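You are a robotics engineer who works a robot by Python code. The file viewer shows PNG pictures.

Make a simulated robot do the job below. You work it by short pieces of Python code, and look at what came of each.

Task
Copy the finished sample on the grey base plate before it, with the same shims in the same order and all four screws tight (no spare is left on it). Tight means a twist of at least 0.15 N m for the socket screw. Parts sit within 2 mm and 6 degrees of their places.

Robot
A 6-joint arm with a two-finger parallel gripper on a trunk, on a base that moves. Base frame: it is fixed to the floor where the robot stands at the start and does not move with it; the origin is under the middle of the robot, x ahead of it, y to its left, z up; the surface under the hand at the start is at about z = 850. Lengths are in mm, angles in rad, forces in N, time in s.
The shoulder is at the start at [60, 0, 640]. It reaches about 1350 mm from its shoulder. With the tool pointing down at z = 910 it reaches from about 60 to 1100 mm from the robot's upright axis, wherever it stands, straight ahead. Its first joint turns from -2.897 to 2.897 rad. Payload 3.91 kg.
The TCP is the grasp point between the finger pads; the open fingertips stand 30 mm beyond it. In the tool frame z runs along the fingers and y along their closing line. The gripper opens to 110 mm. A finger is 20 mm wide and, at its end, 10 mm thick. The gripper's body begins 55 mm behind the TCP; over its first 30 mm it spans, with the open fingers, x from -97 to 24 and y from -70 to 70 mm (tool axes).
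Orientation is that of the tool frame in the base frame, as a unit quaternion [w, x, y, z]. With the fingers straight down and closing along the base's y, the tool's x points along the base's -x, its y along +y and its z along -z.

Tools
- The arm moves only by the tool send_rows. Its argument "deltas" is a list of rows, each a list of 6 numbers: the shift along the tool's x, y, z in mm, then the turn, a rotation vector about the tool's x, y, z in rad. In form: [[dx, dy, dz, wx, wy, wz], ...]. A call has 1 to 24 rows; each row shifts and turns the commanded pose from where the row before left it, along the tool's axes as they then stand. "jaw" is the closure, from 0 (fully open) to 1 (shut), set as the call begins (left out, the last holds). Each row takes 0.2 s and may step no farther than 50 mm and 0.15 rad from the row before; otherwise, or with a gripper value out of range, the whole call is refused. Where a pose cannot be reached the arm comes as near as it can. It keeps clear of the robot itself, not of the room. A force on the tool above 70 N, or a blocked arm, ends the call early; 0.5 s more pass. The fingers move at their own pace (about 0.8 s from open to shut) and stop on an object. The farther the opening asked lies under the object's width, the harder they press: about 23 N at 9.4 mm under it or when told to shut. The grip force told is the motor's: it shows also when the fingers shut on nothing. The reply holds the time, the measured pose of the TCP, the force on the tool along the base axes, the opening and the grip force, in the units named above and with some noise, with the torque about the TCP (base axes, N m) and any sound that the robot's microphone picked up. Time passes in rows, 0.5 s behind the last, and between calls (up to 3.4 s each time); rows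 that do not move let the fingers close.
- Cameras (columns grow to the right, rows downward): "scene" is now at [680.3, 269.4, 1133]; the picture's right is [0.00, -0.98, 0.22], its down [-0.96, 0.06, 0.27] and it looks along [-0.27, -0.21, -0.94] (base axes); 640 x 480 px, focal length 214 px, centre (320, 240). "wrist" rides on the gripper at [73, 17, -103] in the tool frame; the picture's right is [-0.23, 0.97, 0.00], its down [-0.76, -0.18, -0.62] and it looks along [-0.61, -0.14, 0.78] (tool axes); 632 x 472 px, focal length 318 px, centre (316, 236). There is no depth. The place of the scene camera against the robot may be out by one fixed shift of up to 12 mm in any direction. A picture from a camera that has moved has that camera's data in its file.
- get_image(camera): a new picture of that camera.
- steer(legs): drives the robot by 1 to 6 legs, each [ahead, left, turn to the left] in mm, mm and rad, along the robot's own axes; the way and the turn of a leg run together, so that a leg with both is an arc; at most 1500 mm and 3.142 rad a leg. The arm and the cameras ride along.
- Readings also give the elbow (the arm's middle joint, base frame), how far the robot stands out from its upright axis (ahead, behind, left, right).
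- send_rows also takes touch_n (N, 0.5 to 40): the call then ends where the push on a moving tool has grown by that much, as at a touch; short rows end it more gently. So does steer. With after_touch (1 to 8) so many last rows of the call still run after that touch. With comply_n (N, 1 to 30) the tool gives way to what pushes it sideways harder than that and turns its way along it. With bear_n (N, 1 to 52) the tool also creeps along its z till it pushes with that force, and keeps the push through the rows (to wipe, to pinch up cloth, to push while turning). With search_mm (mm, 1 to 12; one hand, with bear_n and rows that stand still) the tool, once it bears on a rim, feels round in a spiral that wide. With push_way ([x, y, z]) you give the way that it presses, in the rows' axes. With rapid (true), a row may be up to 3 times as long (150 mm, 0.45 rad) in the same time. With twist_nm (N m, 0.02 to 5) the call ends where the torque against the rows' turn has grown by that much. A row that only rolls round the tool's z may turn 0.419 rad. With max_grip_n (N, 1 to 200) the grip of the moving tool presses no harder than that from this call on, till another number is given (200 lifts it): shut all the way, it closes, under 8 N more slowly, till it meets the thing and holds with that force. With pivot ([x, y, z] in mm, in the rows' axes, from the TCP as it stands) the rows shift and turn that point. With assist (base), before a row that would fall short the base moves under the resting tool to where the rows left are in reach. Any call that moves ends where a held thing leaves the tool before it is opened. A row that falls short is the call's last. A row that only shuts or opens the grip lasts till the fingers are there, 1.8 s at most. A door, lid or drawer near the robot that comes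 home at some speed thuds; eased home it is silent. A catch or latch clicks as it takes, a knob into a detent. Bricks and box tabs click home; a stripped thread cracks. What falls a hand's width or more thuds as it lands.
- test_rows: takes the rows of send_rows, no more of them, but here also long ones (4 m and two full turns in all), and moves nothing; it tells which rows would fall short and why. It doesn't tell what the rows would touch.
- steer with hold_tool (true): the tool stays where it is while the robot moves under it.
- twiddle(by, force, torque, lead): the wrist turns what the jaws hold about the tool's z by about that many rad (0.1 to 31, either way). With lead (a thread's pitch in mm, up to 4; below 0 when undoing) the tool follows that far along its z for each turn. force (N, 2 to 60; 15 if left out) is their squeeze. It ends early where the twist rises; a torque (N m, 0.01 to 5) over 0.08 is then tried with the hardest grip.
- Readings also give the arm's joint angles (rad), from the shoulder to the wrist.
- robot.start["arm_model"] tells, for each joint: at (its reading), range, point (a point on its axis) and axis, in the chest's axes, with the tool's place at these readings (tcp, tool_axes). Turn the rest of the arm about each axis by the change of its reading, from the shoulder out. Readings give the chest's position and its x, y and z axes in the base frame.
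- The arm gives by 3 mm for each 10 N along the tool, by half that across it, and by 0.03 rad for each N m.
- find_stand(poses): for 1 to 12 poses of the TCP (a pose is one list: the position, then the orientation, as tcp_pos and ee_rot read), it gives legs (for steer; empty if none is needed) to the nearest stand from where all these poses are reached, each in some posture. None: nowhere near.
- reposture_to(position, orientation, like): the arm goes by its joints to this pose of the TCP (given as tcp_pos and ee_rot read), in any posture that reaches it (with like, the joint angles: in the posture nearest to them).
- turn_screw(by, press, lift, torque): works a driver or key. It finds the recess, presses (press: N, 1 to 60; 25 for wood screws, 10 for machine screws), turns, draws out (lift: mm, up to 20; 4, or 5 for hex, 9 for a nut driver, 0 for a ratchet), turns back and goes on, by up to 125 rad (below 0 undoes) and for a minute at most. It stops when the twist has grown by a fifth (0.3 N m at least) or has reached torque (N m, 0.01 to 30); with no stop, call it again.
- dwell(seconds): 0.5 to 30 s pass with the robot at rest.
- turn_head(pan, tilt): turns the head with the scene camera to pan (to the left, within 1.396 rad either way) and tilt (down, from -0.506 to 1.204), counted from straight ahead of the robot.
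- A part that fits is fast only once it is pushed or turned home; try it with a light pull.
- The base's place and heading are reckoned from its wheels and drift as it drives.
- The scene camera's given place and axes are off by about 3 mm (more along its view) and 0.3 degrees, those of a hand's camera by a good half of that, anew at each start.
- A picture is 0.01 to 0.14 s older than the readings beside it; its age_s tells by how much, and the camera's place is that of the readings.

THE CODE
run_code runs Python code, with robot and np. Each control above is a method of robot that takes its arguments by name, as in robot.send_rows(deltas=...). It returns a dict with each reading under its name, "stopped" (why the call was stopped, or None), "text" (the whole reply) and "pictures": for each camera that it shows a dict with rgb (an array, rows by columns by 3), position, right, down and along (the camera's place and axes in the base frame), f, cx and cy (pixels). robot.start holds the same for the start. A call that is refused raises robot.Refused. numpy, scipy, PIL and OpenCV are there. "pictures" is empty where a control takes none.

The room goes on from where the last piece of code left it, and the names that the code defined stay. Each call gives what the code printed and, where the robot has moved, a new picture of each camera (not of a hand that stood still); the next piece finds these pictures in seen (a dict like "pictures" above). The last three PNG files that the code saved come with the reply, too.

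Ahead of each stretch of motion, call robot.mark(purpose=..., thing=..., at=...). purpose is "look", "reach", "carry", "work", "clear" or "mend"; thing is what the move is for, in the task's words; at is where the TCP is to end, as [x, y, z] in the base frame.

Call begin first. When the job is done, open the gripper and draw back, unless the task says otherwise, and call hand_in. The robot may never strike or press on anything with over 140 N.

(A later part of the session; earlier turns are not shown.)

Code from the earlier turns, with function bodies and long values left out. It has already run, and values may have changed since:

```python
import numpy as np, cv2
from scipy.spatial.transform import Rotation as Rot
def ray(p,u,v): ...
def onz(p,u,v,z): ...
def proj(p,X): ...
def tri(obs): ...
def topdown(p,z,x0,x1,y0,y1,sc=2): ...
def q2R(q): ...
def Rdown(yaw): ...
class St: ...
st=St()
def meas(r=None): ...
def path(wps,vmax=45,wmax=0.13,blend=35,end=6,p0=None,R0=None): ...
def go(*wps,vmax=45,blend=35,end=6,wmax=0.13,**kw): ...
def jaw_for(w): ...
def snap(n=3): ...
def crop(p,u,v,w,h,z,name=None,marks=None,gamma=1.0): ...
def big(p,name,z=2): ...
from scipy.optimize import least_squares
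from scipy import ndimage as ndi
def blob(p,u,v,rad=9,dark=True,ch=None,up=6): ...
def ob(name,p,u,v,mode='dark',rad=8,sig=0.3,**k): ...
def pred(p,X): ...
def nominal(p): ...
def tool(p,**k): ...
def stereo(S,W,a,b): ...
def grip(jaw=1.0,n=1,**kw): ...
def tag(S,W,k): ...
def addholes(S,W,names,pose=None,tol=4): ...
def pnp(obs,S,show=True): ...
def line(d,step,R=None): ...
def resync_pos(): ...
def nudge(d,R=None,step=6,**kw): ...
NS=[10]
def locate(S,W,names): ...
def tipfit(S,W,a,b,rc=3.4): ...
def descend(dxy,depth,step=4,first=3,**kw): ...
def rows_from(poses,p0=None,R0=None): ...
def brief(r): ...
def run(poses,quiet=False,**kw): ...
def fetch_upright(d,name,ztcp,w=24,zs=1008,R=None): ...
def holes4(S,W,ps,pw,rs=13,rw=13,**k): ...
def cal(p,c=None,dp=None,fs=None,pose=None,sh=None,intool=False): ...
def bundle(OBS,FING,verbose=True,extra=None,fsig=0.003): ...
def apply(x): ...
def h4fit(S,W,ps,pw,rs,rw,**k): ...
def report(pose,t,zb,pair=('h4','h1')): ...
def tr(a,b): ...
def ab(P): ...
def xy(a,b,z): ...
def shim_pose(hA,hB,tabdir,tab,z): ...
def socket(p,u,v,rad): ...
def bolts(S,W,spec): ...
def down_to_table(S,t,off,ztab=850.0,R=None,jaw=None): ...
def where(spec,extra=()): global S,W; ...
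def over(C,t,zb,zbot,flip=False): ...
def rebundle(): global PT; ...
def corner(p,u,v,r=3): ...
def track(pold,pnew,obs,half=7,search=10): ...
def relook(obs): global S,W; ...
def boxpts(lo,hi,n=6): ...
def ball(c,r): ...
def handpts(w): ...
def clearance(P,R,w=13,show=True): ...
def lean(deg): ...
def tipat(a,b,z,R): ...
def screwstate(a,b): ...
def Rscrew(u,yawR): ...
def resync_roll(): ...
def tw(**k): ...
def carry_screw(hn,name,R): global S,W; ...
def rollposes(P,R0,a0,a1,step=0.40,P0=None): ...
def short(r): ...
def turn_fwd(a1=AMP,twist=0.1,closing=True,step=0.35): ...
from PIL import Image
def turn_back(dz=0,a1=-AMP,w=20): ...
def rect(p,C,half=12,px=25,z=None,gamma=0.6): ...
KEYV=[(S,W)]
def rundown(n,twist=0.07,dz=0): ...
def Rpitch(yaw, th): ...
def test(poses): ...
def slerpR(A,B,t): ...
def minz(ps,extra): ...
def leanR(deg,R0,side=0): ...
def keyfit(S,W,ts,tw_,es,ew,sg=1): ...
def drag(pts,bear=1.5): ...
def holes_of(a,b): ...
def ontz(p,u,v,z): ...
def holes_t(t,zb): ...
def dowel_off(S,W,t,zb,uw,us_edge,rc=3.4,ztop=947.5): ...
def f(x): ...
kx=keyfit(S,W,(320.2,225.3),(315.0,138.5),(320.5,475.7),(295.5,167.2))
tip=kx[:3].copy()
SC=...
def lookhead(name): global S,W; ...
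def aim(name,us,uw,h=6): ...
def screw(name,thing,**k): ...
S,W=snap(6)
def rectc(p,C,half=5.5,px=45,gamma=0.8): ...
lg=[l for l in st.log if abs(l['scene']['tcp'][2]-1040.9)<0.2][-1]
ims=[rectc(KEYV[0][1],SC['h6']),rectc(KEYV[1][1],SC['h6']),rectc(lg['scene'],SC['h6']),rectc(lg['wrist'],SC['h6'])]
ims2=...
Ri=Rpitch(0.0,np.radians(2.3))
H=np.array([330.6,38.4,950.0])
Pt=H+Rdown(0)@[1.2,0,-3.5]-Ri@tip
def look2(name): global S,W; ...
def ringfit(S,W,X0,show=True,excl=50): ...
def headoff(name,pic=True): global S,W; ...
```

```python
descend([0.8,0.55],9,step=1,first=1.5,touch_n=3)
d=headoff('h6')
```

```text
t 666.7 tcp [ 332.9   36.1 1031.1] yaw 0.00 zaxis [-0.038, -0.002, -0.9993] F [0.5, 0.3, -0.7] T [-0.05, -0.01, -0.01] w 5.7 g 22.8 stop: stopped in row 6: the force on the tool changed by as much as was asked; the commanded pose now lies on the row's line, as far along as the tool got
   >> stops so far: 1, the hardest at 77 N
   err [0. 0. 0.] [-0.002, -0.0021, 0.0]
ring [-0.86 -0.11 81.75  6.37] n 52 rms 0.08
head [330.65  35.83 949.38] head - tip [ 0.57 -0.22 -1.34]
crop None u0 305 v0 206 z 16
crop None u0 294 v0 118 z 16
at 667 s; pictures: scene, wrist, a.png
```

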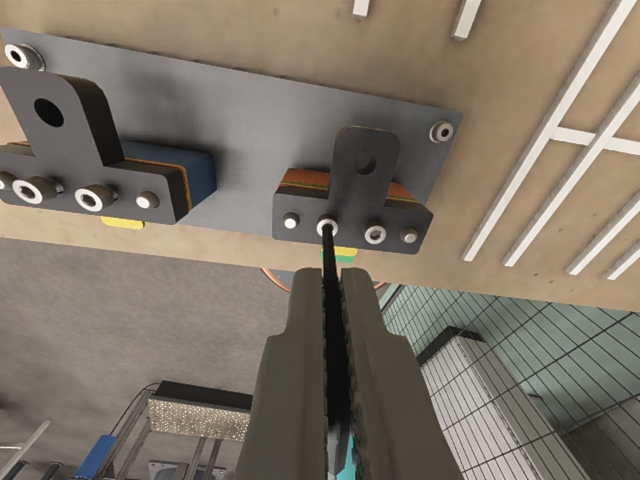

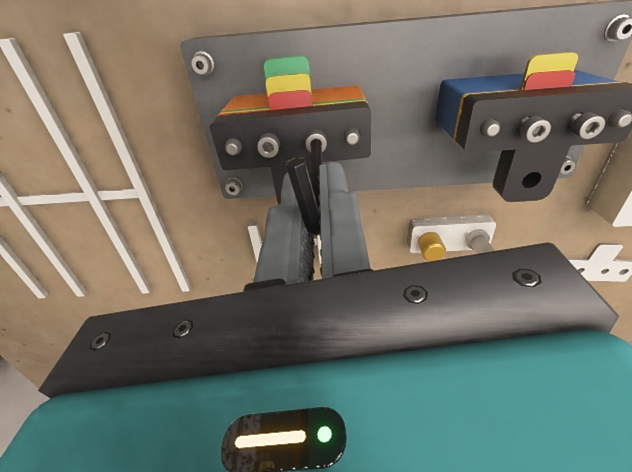

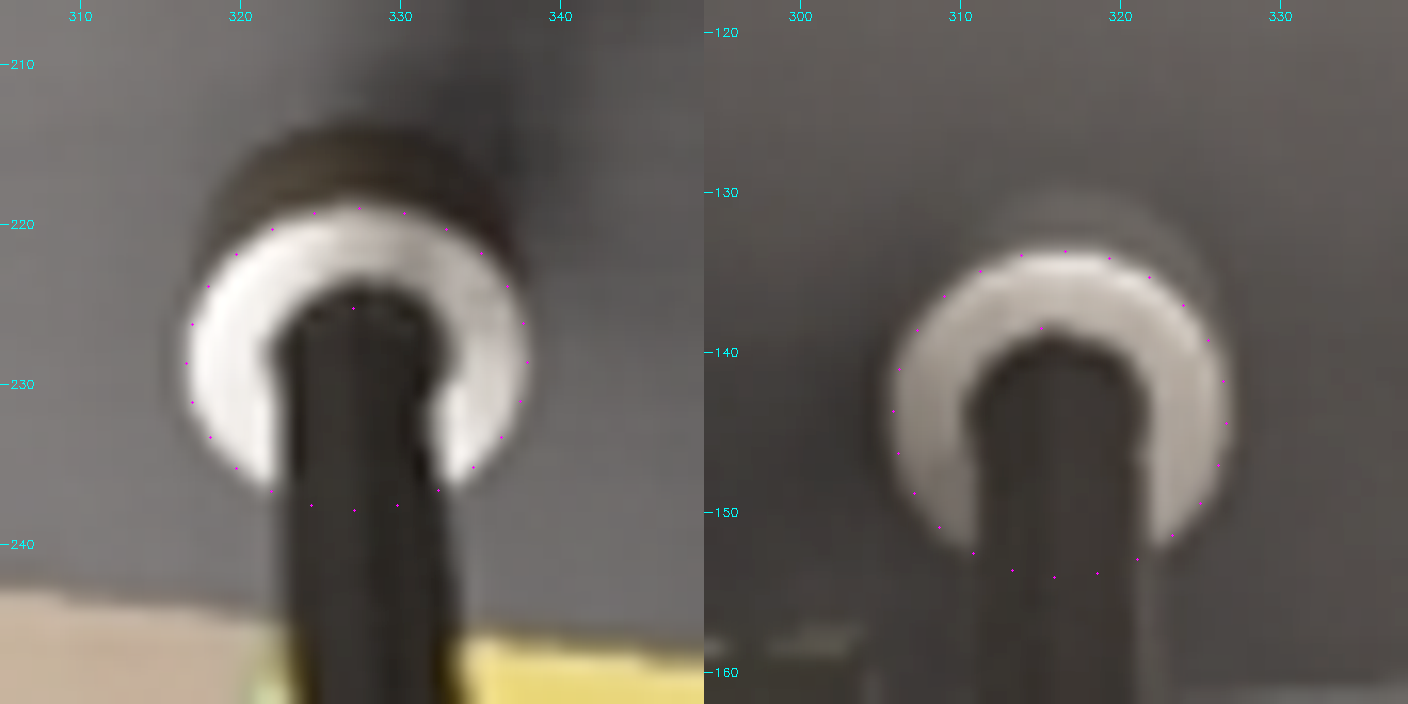

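```python
def slide(ds,bear=4,**kw):
    R=meas()[1];rows=[[*(R.T@np.r_[d,0]),0,0,0] for d in ds]
    r=robot.send_rows(deltas=[[float(x) for x in w] for w in rows],bear_n=bear,**kw);st.last=r;brief(r);st.cp=meas()[0].copy();return r
slide([(0,0)]*3+[(0.3,-0.1)]*3+[(0,0)]*3)
d=headoff('h6')
```

```text
t 668.6 tcp [ 332.7   36.  1030.8] yaw -0.00 zaxis [-0.038, 0.0, -0.9993] F [-0.1, 1.1, 4.3] T [0.0, 0.03, 0.0] w 5.7 g 23.2 stop: None
   >> mean force: [-0.44, -0.34, 4.87]
   >> stops so far: 1, the hardest at 77 N
ring [-1.14 -0.08 81.48  6.37] n 51 rms 0.08
head [330.75  35.92 949.33] head - tip [ 0.87 -0.19 -1.08]
crop None u0 305 v0 206 z 16
crop None u0 294 v0 118 z 16
at 669 s; pictures: scene, wrist, a.png
```

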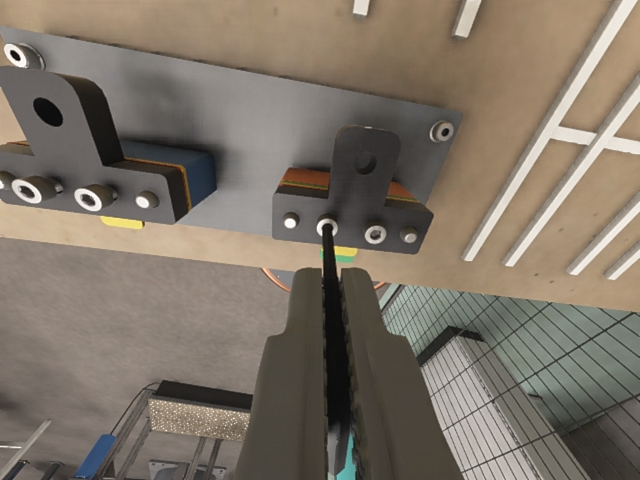

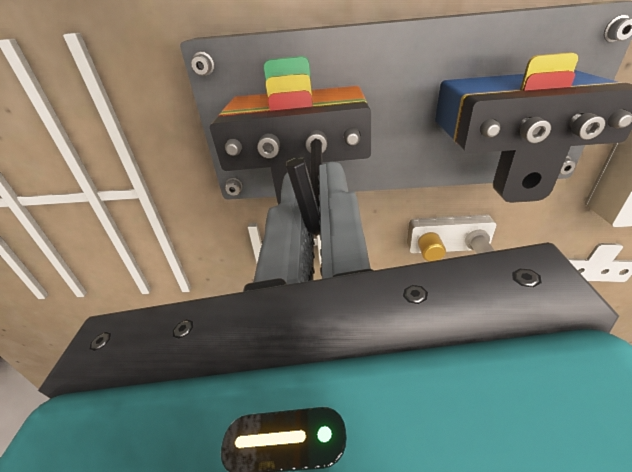

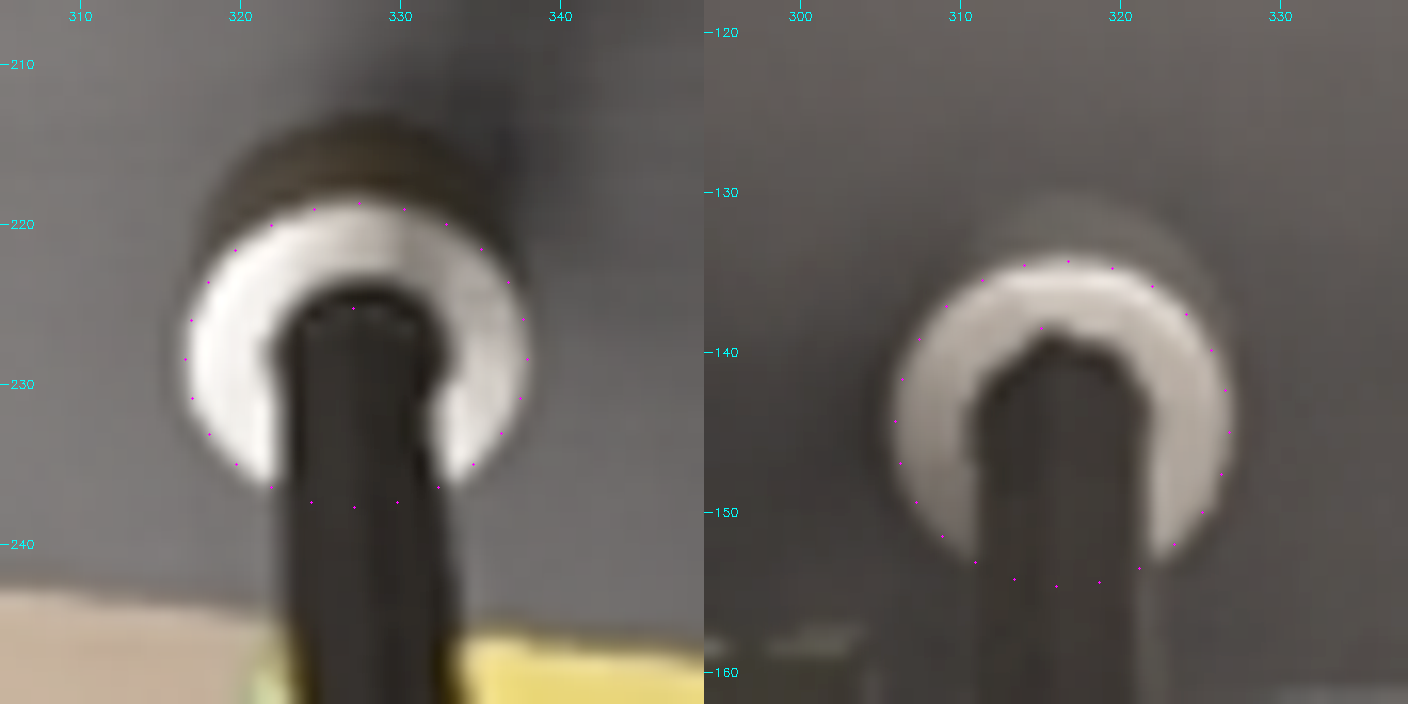

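```python
slide([(0.5,-0.1)]*4+[(0,0)]*3)
d=headoff('h6')
```

```text
t 670.6 tcp [ 333.8   38.5 1027.6] yaw 0.00 zaxis [-0.042, -0.002, -0.9991] F [-1.2, 0.4, 1.7] T [0.0, 0.13, 0.02] w 5.7 g 22.8 stop: None
   >> mean force: [-2.31, 0.06, 2.06]
   >> stops so far: 1, the hardest at 77 N
ring [ 1.16  0.07 78.23  6.37] n 43 rms 0.09
head [329.35  38.42 949.49] head - tip [-1.3  -0.04  2.26]
crop None u0 305 v0 206 z 16
crop None u0 294 v0 118 z 16
at 671 s; pictures: scene, wrist, a.png
```

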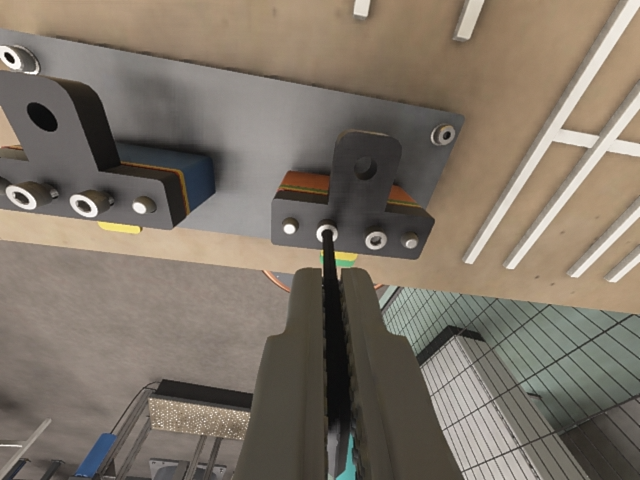

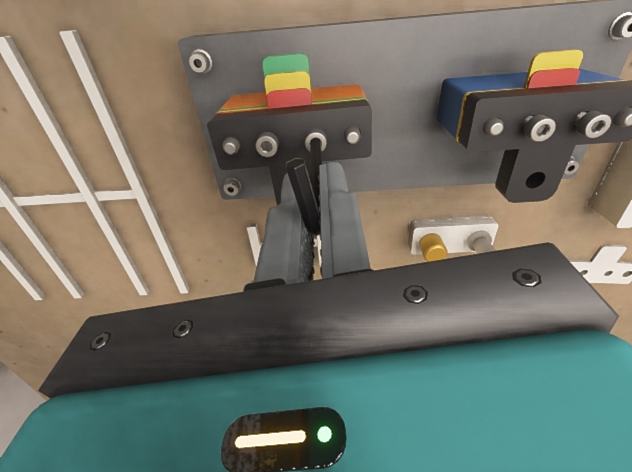

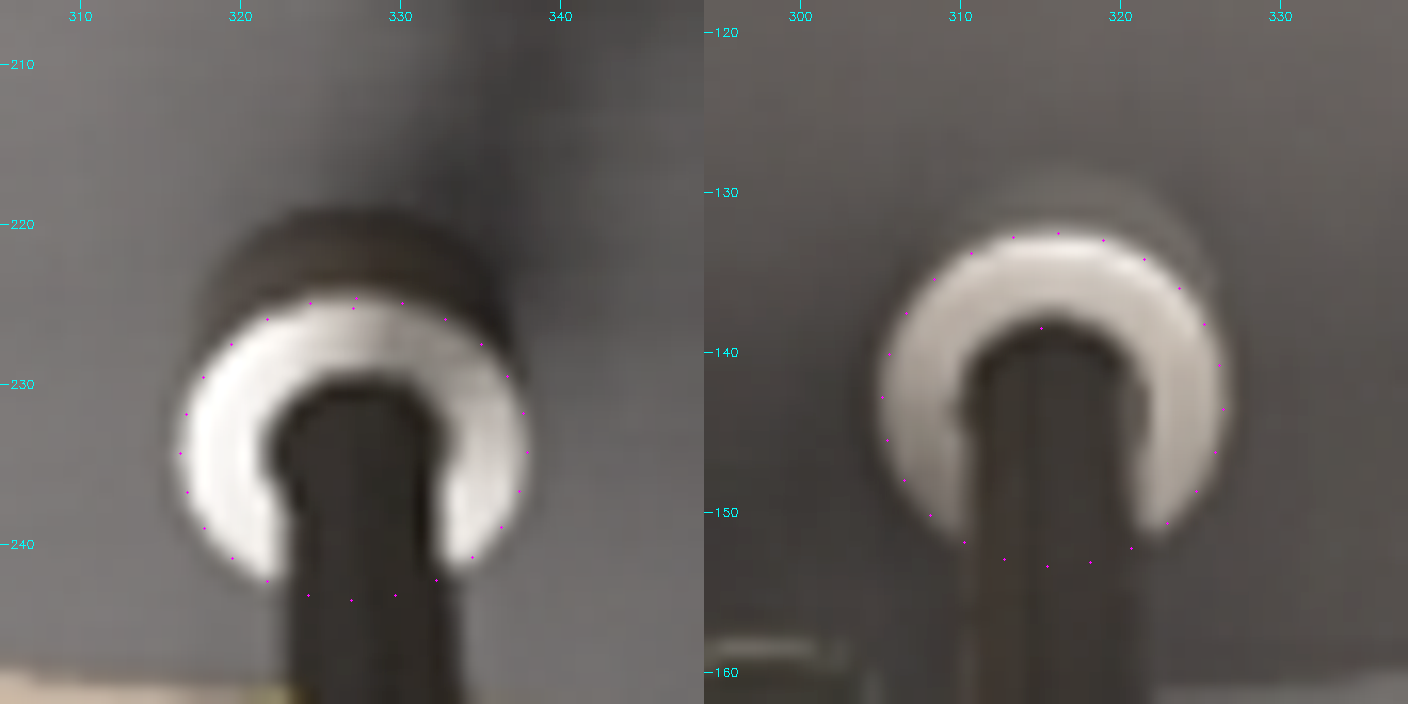

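```python
A=crop(S,338,455,50,50,12,gamma=0.6);B=crop(W,298,165,50,50,12,gamma=0.6,marks=[proj(tool(W),tip+Rot.from_rotvec([kx[3],kx[4],0]).apply([32.5,0,-93.3]))]);Image.fromarray(np.hstack([A,B])).save('a.png')
print(proj(tool(S),tip+Rot.from_rotvec([kx[3],kx[4],0]).apply([32.5,0,-93.3])))
W0=lg['wrist']
a=W0['rgb'][150:240,280:330].astype(np.float32).mean(2);b=W['rgb'][150:240,280:330].astype(np.float32).mean(2)
Image.fromarray(np.hstack([crop(W0,305,195,50,90,10,gamma=0.6),crop(W,305,195,50,90,10,gamma=0.6)])).save('b.png')
```

```text
crop None u0 313 v0 430 z 12
crop None u0 273 v0 140 z 12
[334.37 475.87]
crop None u0 280 v0 150 z 10
crop None u0 280 v0 150 z 10
at 671 s; pictures: a.png, b.png
```

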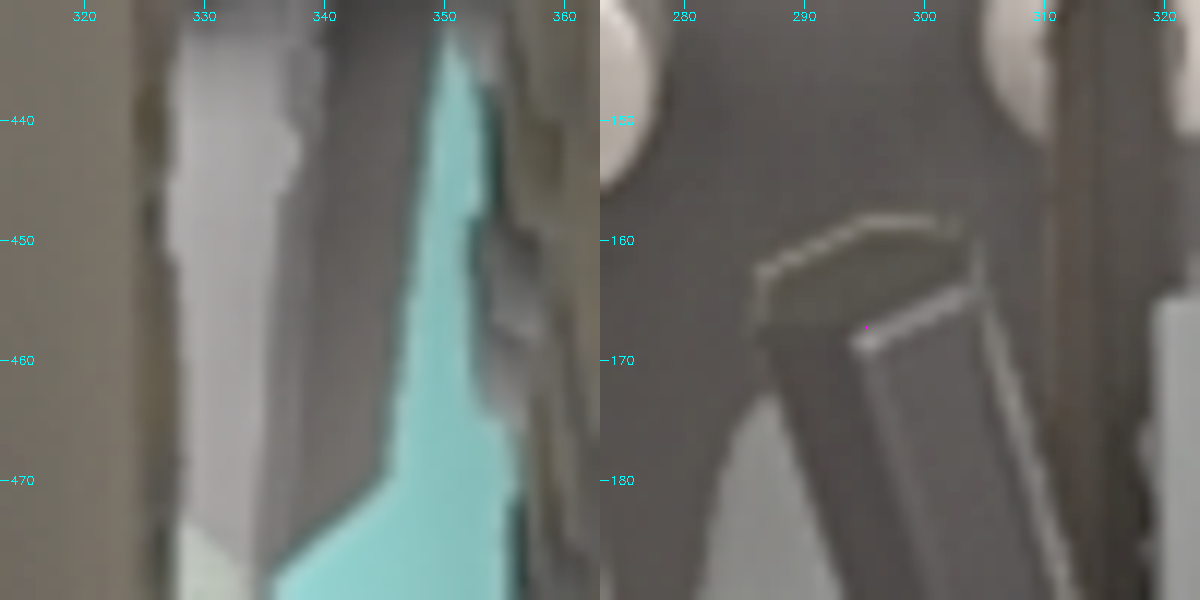

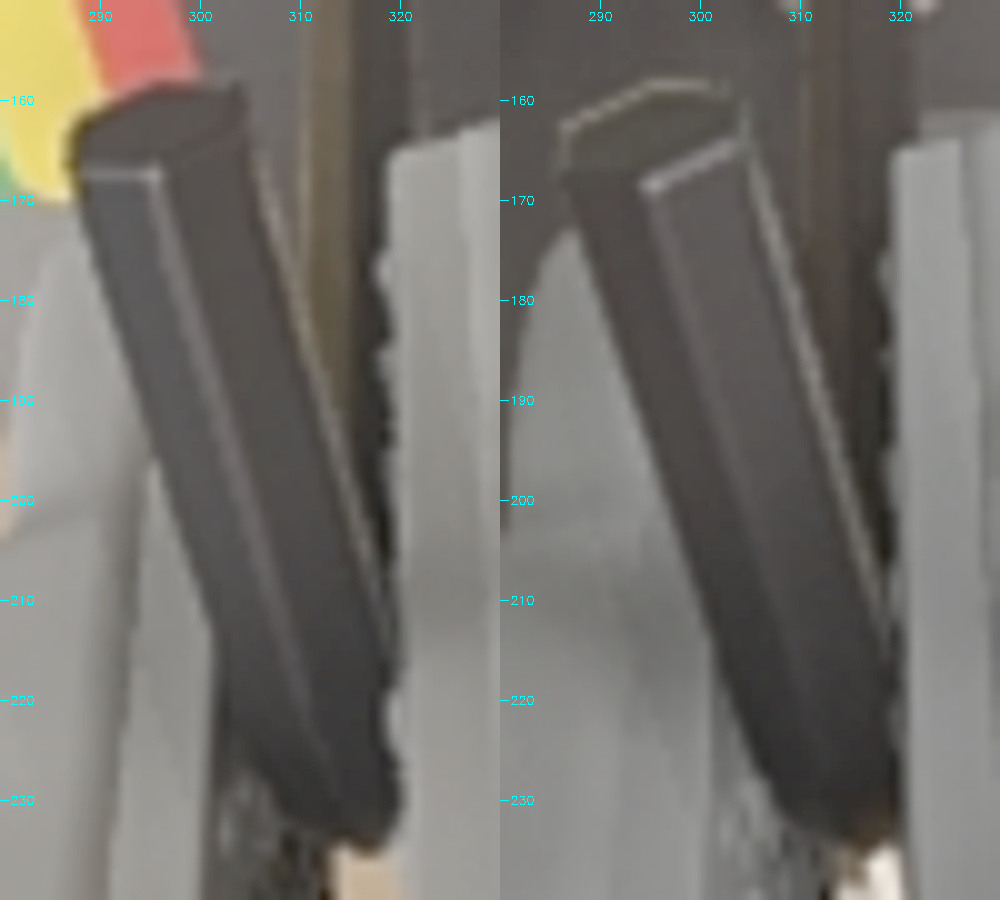

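```python
def upright(name,bear=5,n=4,gain=1.0):
    P,R=meas();yaw=np.arctan2(-R[0,1],R[1,1]);Rt=Rdown(yaw)
    Pt=P+np.r_[(SC[name]-P)[:2]*gain,0]
    st.cp=P.copy();st.cR=R.copy()
    ps=[(P+(Pt-P)*(k+1)/n,slerpR(R,Rt,(k+1)/n)) for k in range(n)]+[(Pt,Rt)]*2
    r=robot.send_rows(deltas=rows_from(ps),bear_n=bear);st.last=r;brief(r);st.cp=meas()[0].copy();st.cR=Rt;return r
upright('h6')
d=headoff('h6')
```

```text
t 672.0 tcp [ 331.    37.3 1026.3] yaw 0.23 zaxis [0.006, 0.0, -1.0] F [0.7, 0.3, 5.2] T [0.01, -0.03, 0.01] w 5.7 g 23.1 stop: None
   >> mean force: [0.77, -0.15, 4.53]
   >> stops so far: 1, the hardest at 77 N
ring [ 1.12  0.1  76.91  6.39] n 42 rms 0.12
head [330.34  37.4  949.39] head - tip [-1.38 -0.02  3.52]
crop None u0 305 v0 207 z 16
crop None u0 294 v0 118 z 16
at 672 s; pictures: scene, wrist, a.png
```

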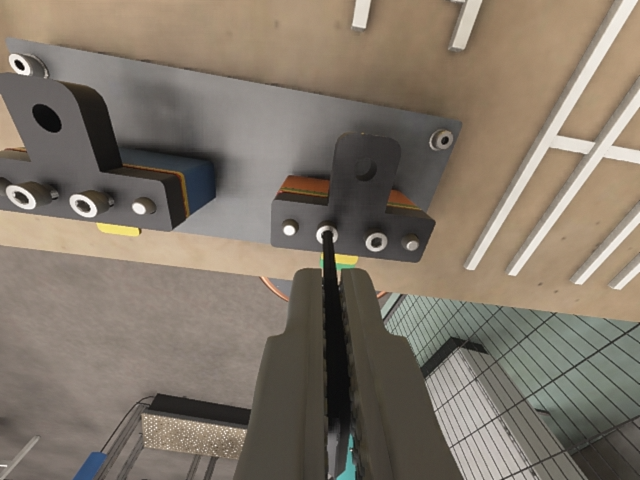

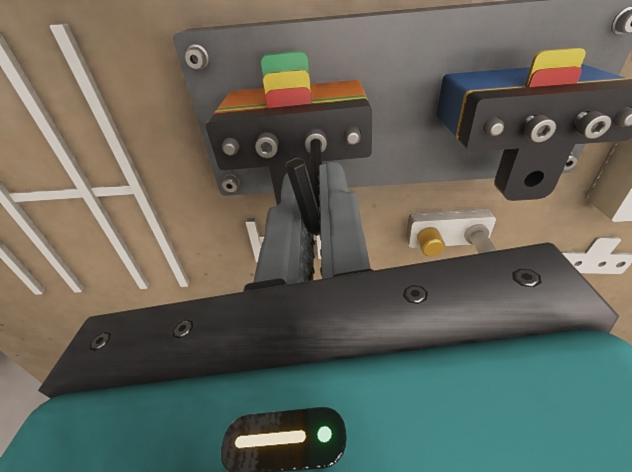

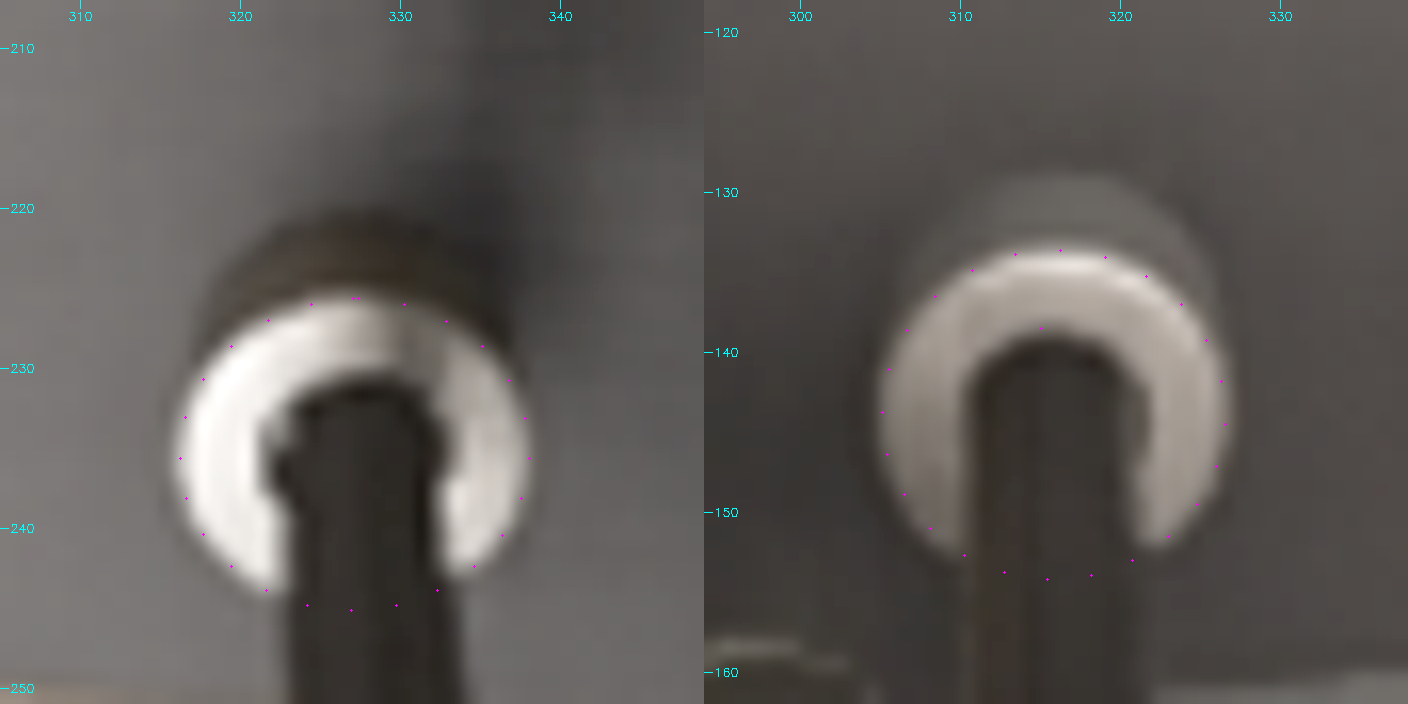

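```python
tip=np.array([1.0,0.1,80.4])
def kturn(n,step,twist,still=2,**kw):
    y0=np.arctan2(-meas()[1][0,1],meas()[1][1,1])
    r=robot.send_rows(deltas=[[0,0,0,0,0,step]]*n+[[0]*6]*still,twist_nm=twist,pivot=[float(x) for x in tip],**kw);st.last=r;short(r)
    st.cp,st.cR=meas();y1=np.arctan2(-st.cR[0,1],st.cR[1,1]);print('   turned %.3f'%((y0-y1+1)%(2*np.pi)-1),'J7',r['joint angles'][6],'T',r['wrist_torque'],[l for l in r['text'].split('\n') if 'heard' in l]);return r
robot.mark(purpose="work",thing="socket screw in the orange stack, tightened with the hex key",at=[float(x) for x in st.cp])
kturn(8,0.05,0.25)
```

```text
t 673.5 [ 330.1   37.6 1026. ] yaw -7.8 F [-1.2, 0.4, -0.9] Tz 0.14 w 5.9 stopped in row 4: the torque grew by the amount asked; the commanded pose is now the measured one
   turned 0.140 J7 0.271 T [0.04, 0.03, 0.14] []
at 673 s; pictures: scene, wrist
```

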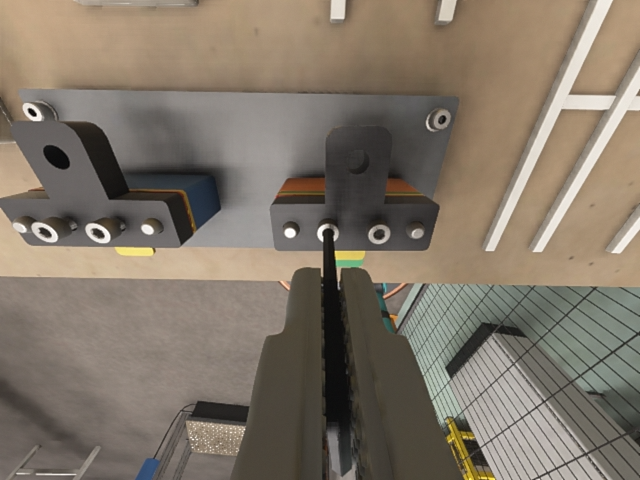

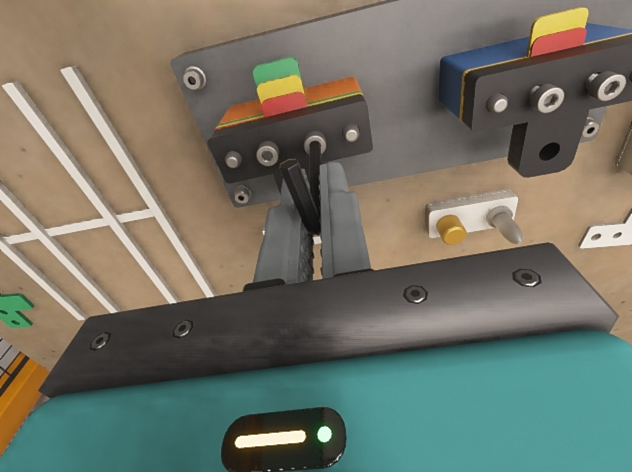

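```python
kturn(2,0.025,0.3,still=3)
```

```text
t 674.5 [ 330.3   37.5 1026. ] yaw -10.8 F [-0.2, -1.0, 1.9] Tz 0.22 w 6.0 
   turned 0.052 J7 0.318 T [0.12, -0.04, 0.22] []
at 675 s; pictures: scene, wrist
```

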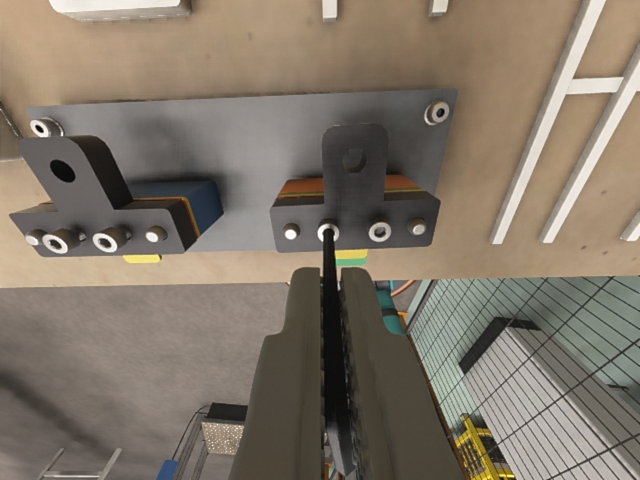

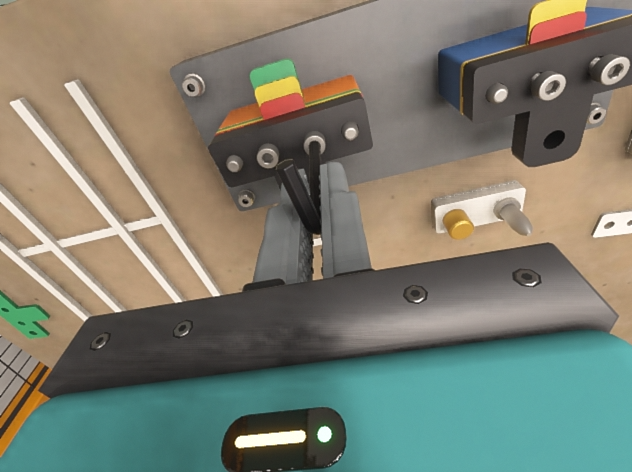

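```python
robot.mark(purpose="carry",thing="hex key, to the next screw of the orange stack",at=[326.0,8.5,1033])
def unload(back=0.13,up=10):
    r=robot.send_rows(deltas=[[0,0,0,0,0,-back/2]]*2+[[0]*6]+[[0,0,-2.5,0,0,0]]*int(round(up/2.5)),touch_n=12);st.last=r;brief(r);st.cp,st.cR=meas();return r
unload()
KT=np.radians(1.3)
def hover(name,yaw,sg,back=1.5,h=4,via=None):
    Ri=Rpitch(yaw,sg*np.radians(2.6)-KT)
    Pt=SC[name]+Rdown(yaw)@[sg*back,0,-h]-Ri@tip;assert 1025<Pt[2]<1045
    go(*(via or []),(Pt,Ri),vmax=30,wmax=0.14,blend=10)
SC['h7']=np.array([326.0,8.5,949.4])
if not st.last['stopped']:
    hover('h7',np.radians(-1),-1,h=5)
    d=headoff('h7')
```

```text
t 676.3 tcp [ 331.8   36.8 1035.4] yaw -3.90 zaxis [0.0042, 0.0059, -1.0] F [0.2, 0.5, -1.1] T [0.0, -0.03, -0.01] w 5.7 g 23.0 stop: None
   >> stops so far: 1, the hardest at 77 N
t 677.3 tcp [ 321.7    7.2 1035.7] yaw -0.92 zaxis [0.07, -0.0026, -0.9975] F [0.2, 0.2, 0.6] T [0.0, 0.0, -0.02] w 5.7 g 22.9 stop: None
   >> stops so far: 1, the hardest at 77 N
   err [-1.33 -1.25  1.02] [-0.0015, -0.002, 0.0014]
ring [ 1.21  0.91 85.97  6.36] n 52 rms 0.10
head [326.52   7.91 949.86] head - tip [ 0.19  0.8  -5.57]
crop None u0 305 v0 209 z 16
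crop None u0 294 v0 118 z 16
at 677 s; pictures: scene, wrist, a.png
```

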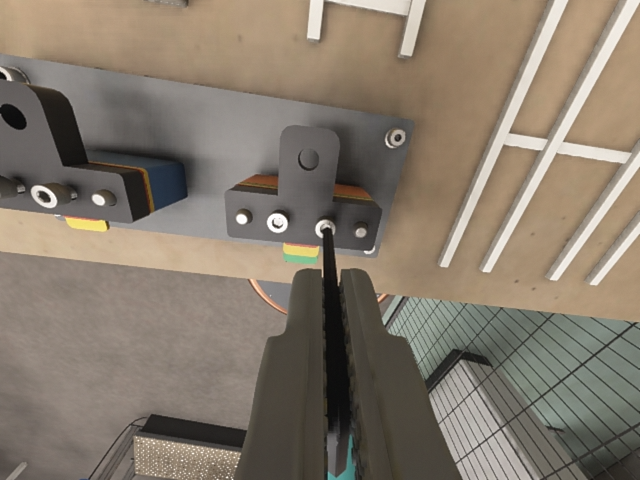

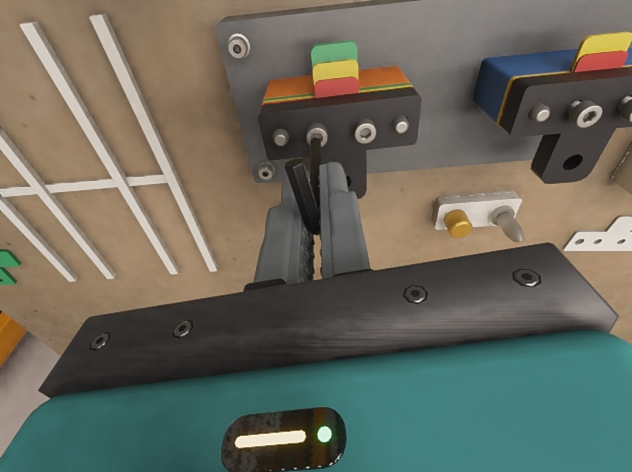

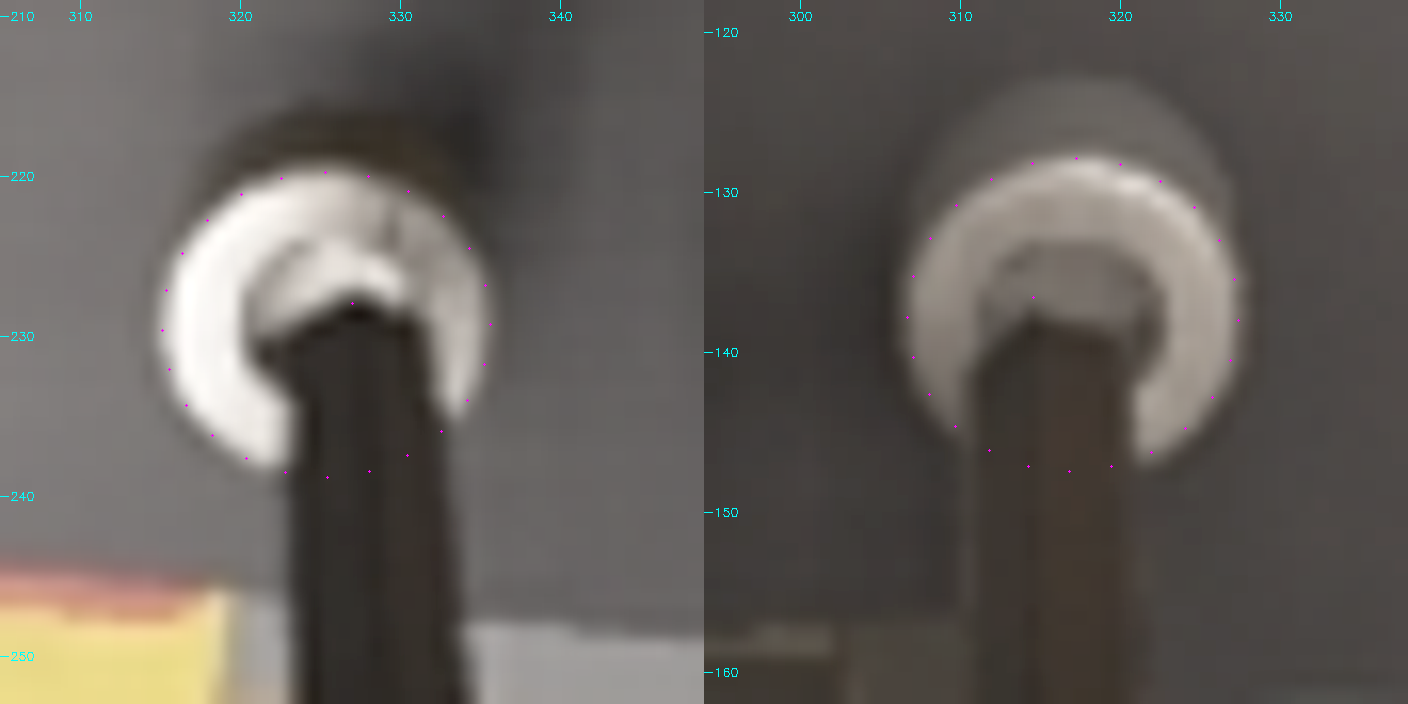

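```python
tip=np.array([0.7,0.1,80.4])
descend([0.7,0.8],10,step=1,first=2.5,touch_n=3)
d=headoff('h7')
```

```text
t 679.0 tcp [ 322.2    8.7 1031.4] yaw -0.92 zaxis [0.07, -0.0026, -0.9975] F [0.4, 0.1, -0.1] T [0.02, 0.02, 0.01] w 5.7 g 23.7 stop: stopped in row 6: the force on the tool changed by as much as was asked; the commanded pose now lies on the row's line, as far along as the tool got
   >> stops so far: 1, the hardest at 77 N
   err [0. 0. 0.] [-0.0015, -0.002, 0.0014]
ring [ 1.86 -1.47 81.83  6.39] n 42 rms 0.10
head [326.05   7.05 949.64] head - tip [-1.08 -1.56 -1.51]
crop None u0 305 v0 209 z 16
crop None u0 294 v0 118 z 16
at 679 s; pictures: scene, wrist, a.png
```

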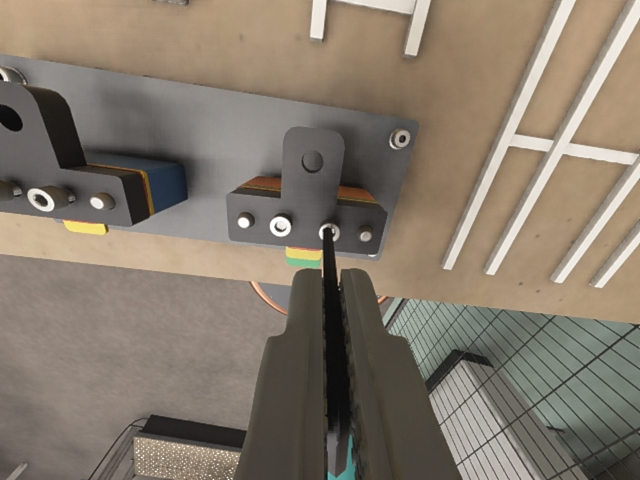

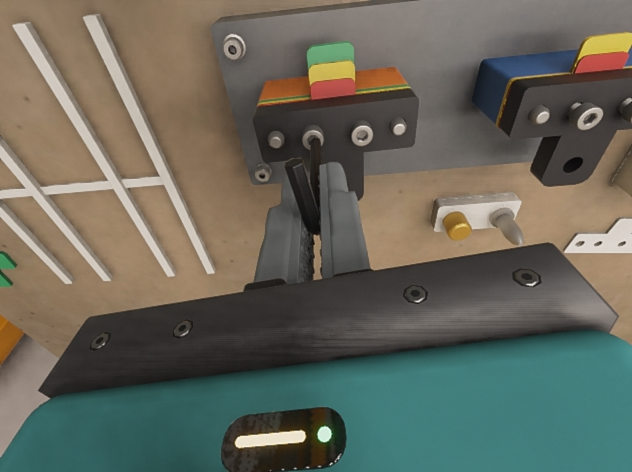

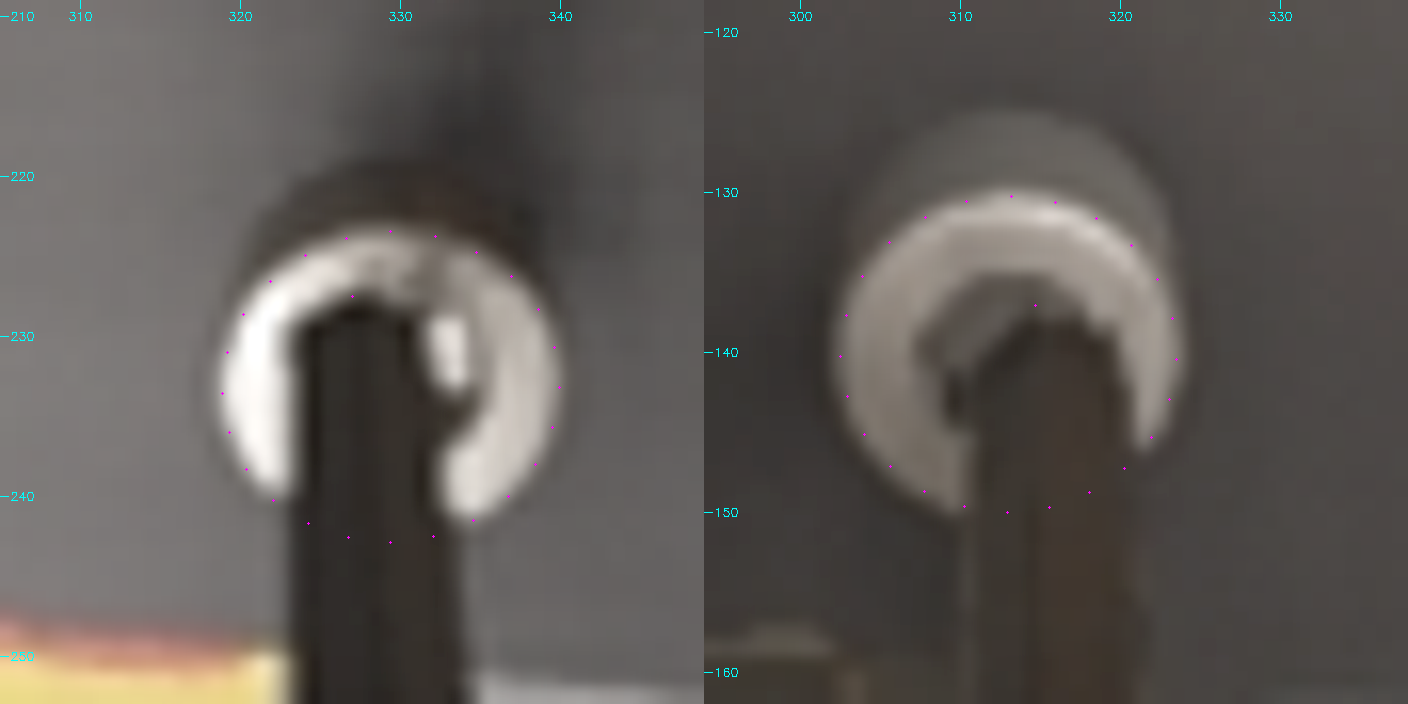

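```python
slide([(0,0)]+[(-0.15,-0.55)]*3+[(-0.35,-0.1)]*3+[(0,0)]*3,bear=3.5)
d=headoff('h7')
```

```text
t 681.3 tcp [ 320.2    8.3 1028.4] yaw -0.92 zaxis [0.068, -0.0045, -0.9977] F [-0.1, 0.8, 1.0] T [0.0, 0.04, 0.01] w 5.7 g 23.2 stop: None
   >> mean force: [-0.2, -0.28, 0.53]
   >> stops so far: 1, the hardest at 77 N
ring [ 0.53  0.09 79.65  6.36] n 50 rms 0.10
head [325.08   8.04 948.89] head - tip [ 0.11 -0.01  0.75]
crop None u0 305 v0 209 z 16
crop None u0 294 v0 118 z 16
at 681 s; pictures: scene, wrist, a.png
```

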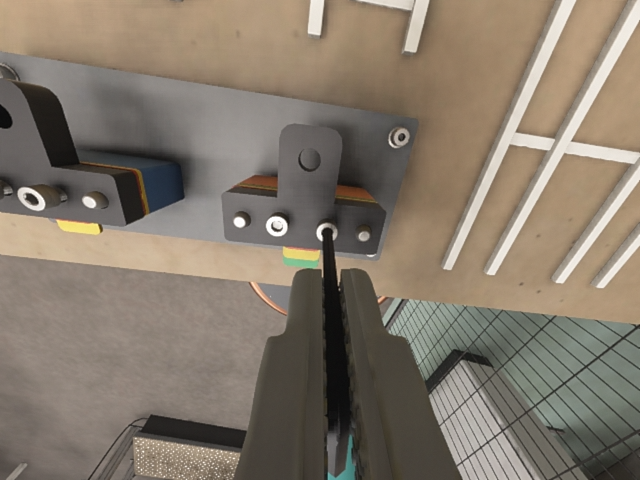

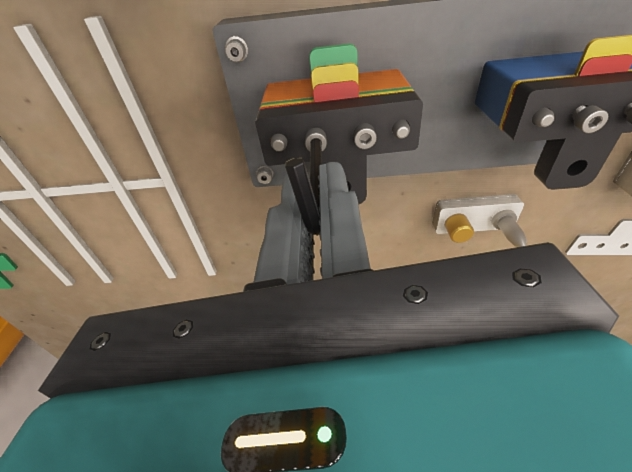

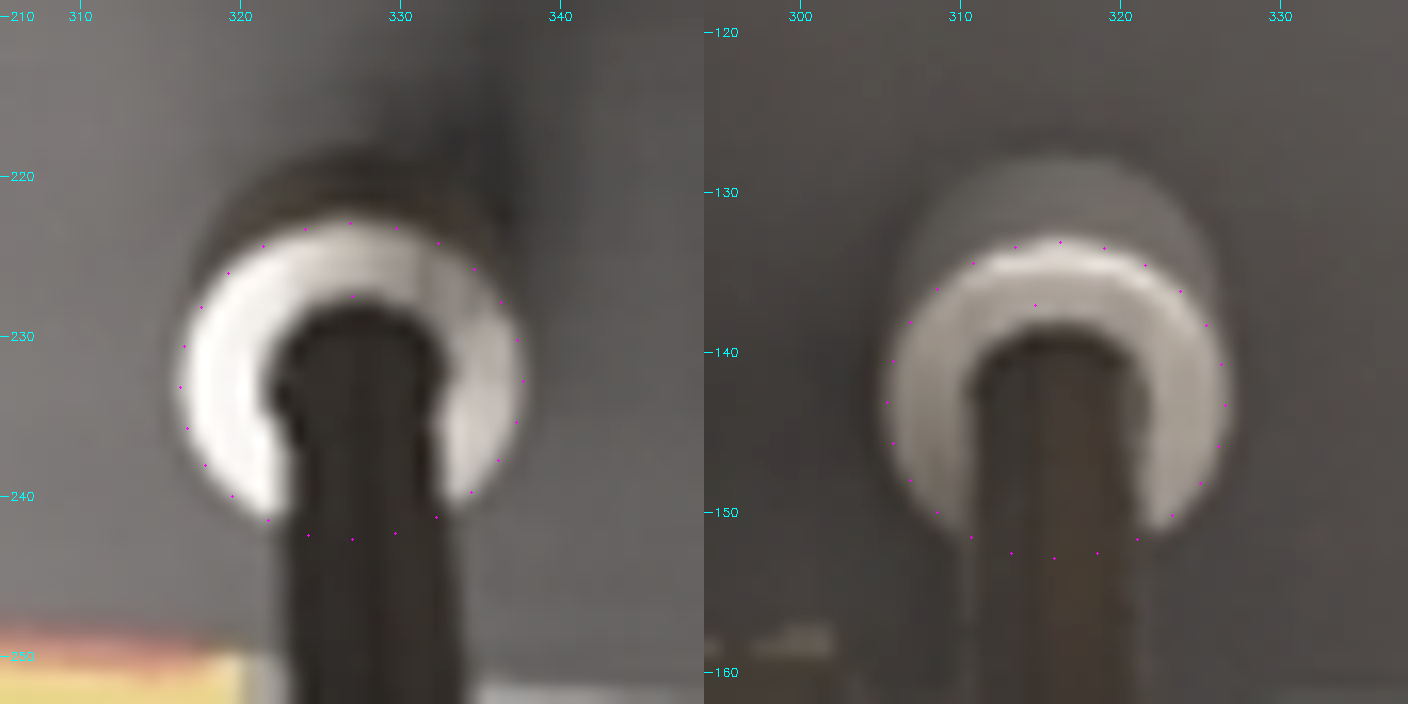

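```python
robot.mark(purpose="work",thing="other socket screw in the orange stack, tightened with the hex key",at=[325.5,8.1,1026])
upright('h7')
d=headoff('h7')
if d[2]>2.8:
    kturn(12,0.05,0.25)
```

```text
t 683.0 tcp [ 325.2    8.2 1025.8] yaw -0.92 zaxis [-0.002, -0.002, -1.0] F [0.1, 1.2, 4.9] T [-0.01, -0.03, 0.04] w 5.7 g 22.8 stop: None
   >> mean force: [0.92, -0.3, 3.86]
   >> stops so far: 1, the hardest at 77 N
ring [ 0.5   0.08 76.76  6.38] n 44 rms 0.10
head [324.55   8.14 949.04] head - tip [ 0.21 -0.01  3.64]
crop None u0 305 v0 208 z 16
crop None u0 294 v0 118 z 16
t 686.9 [ 325.     8.2 1025.7] yaw -26.5 F [-0.6, 0.2, -0.4] Tz 0.12 w 6.0 stopped in row 10: the torque grew by the amount asked; the commanded pose is now the measured one
   turned 0.446 J7 0.49 T [-0.01, 0.02, 0.12] []
at 687 s; pictures: scene, wrist, a.png
```

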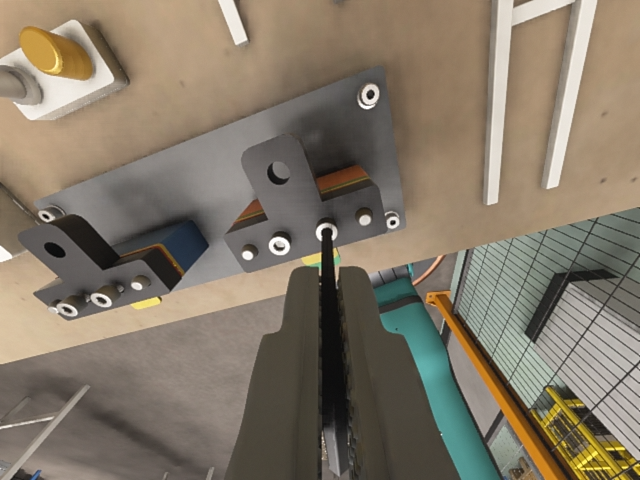

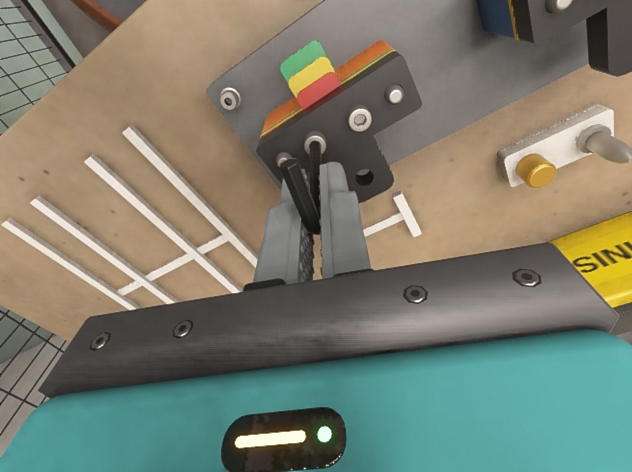

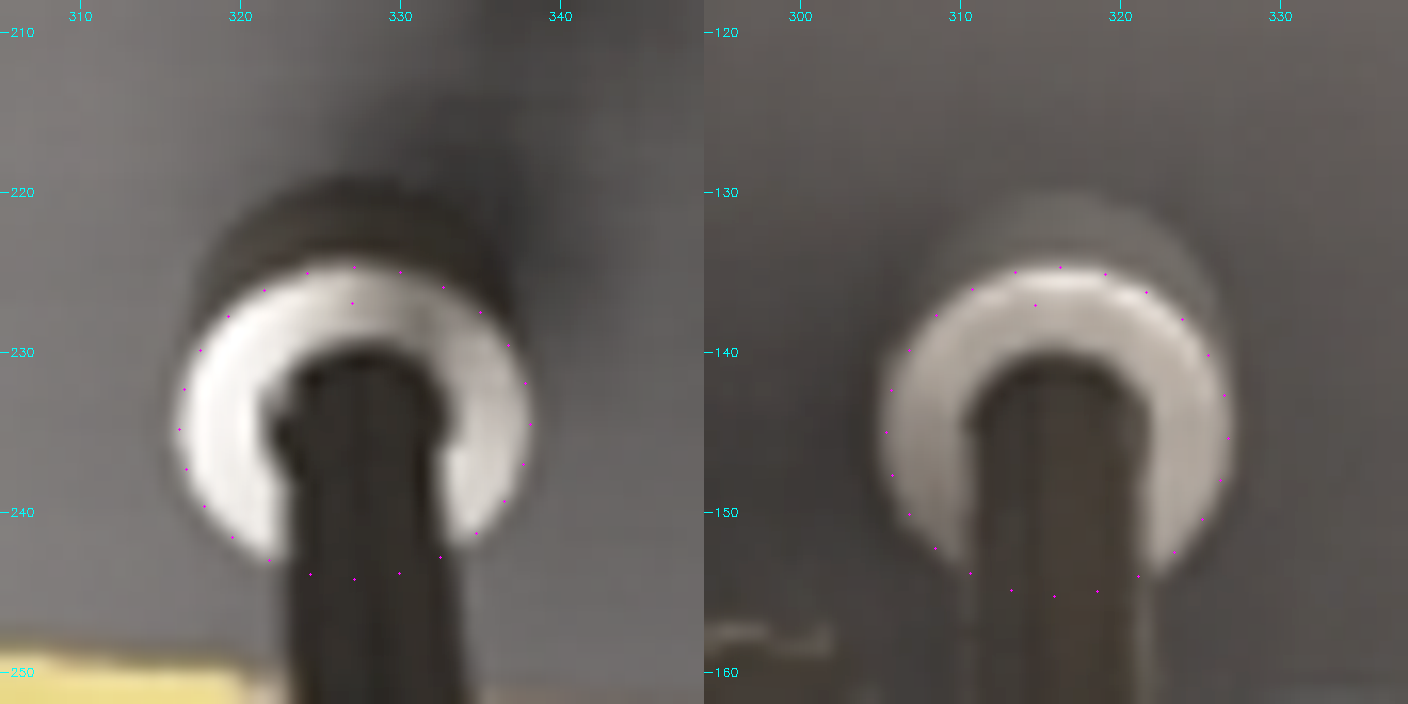

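```python
kturn(2,0.033,0.3,still=3)
```

```text
t 688.4 [ 325.1    8.1 1025.7] yaw -30.3 F [-1.5, 0.1, -1.3] Tz 0.25 w 6.2 
   turned 0.066 J7 0.55 T [0.14, -0.07, 0.25] []
at 688 s; pictures: scene, wrist
```

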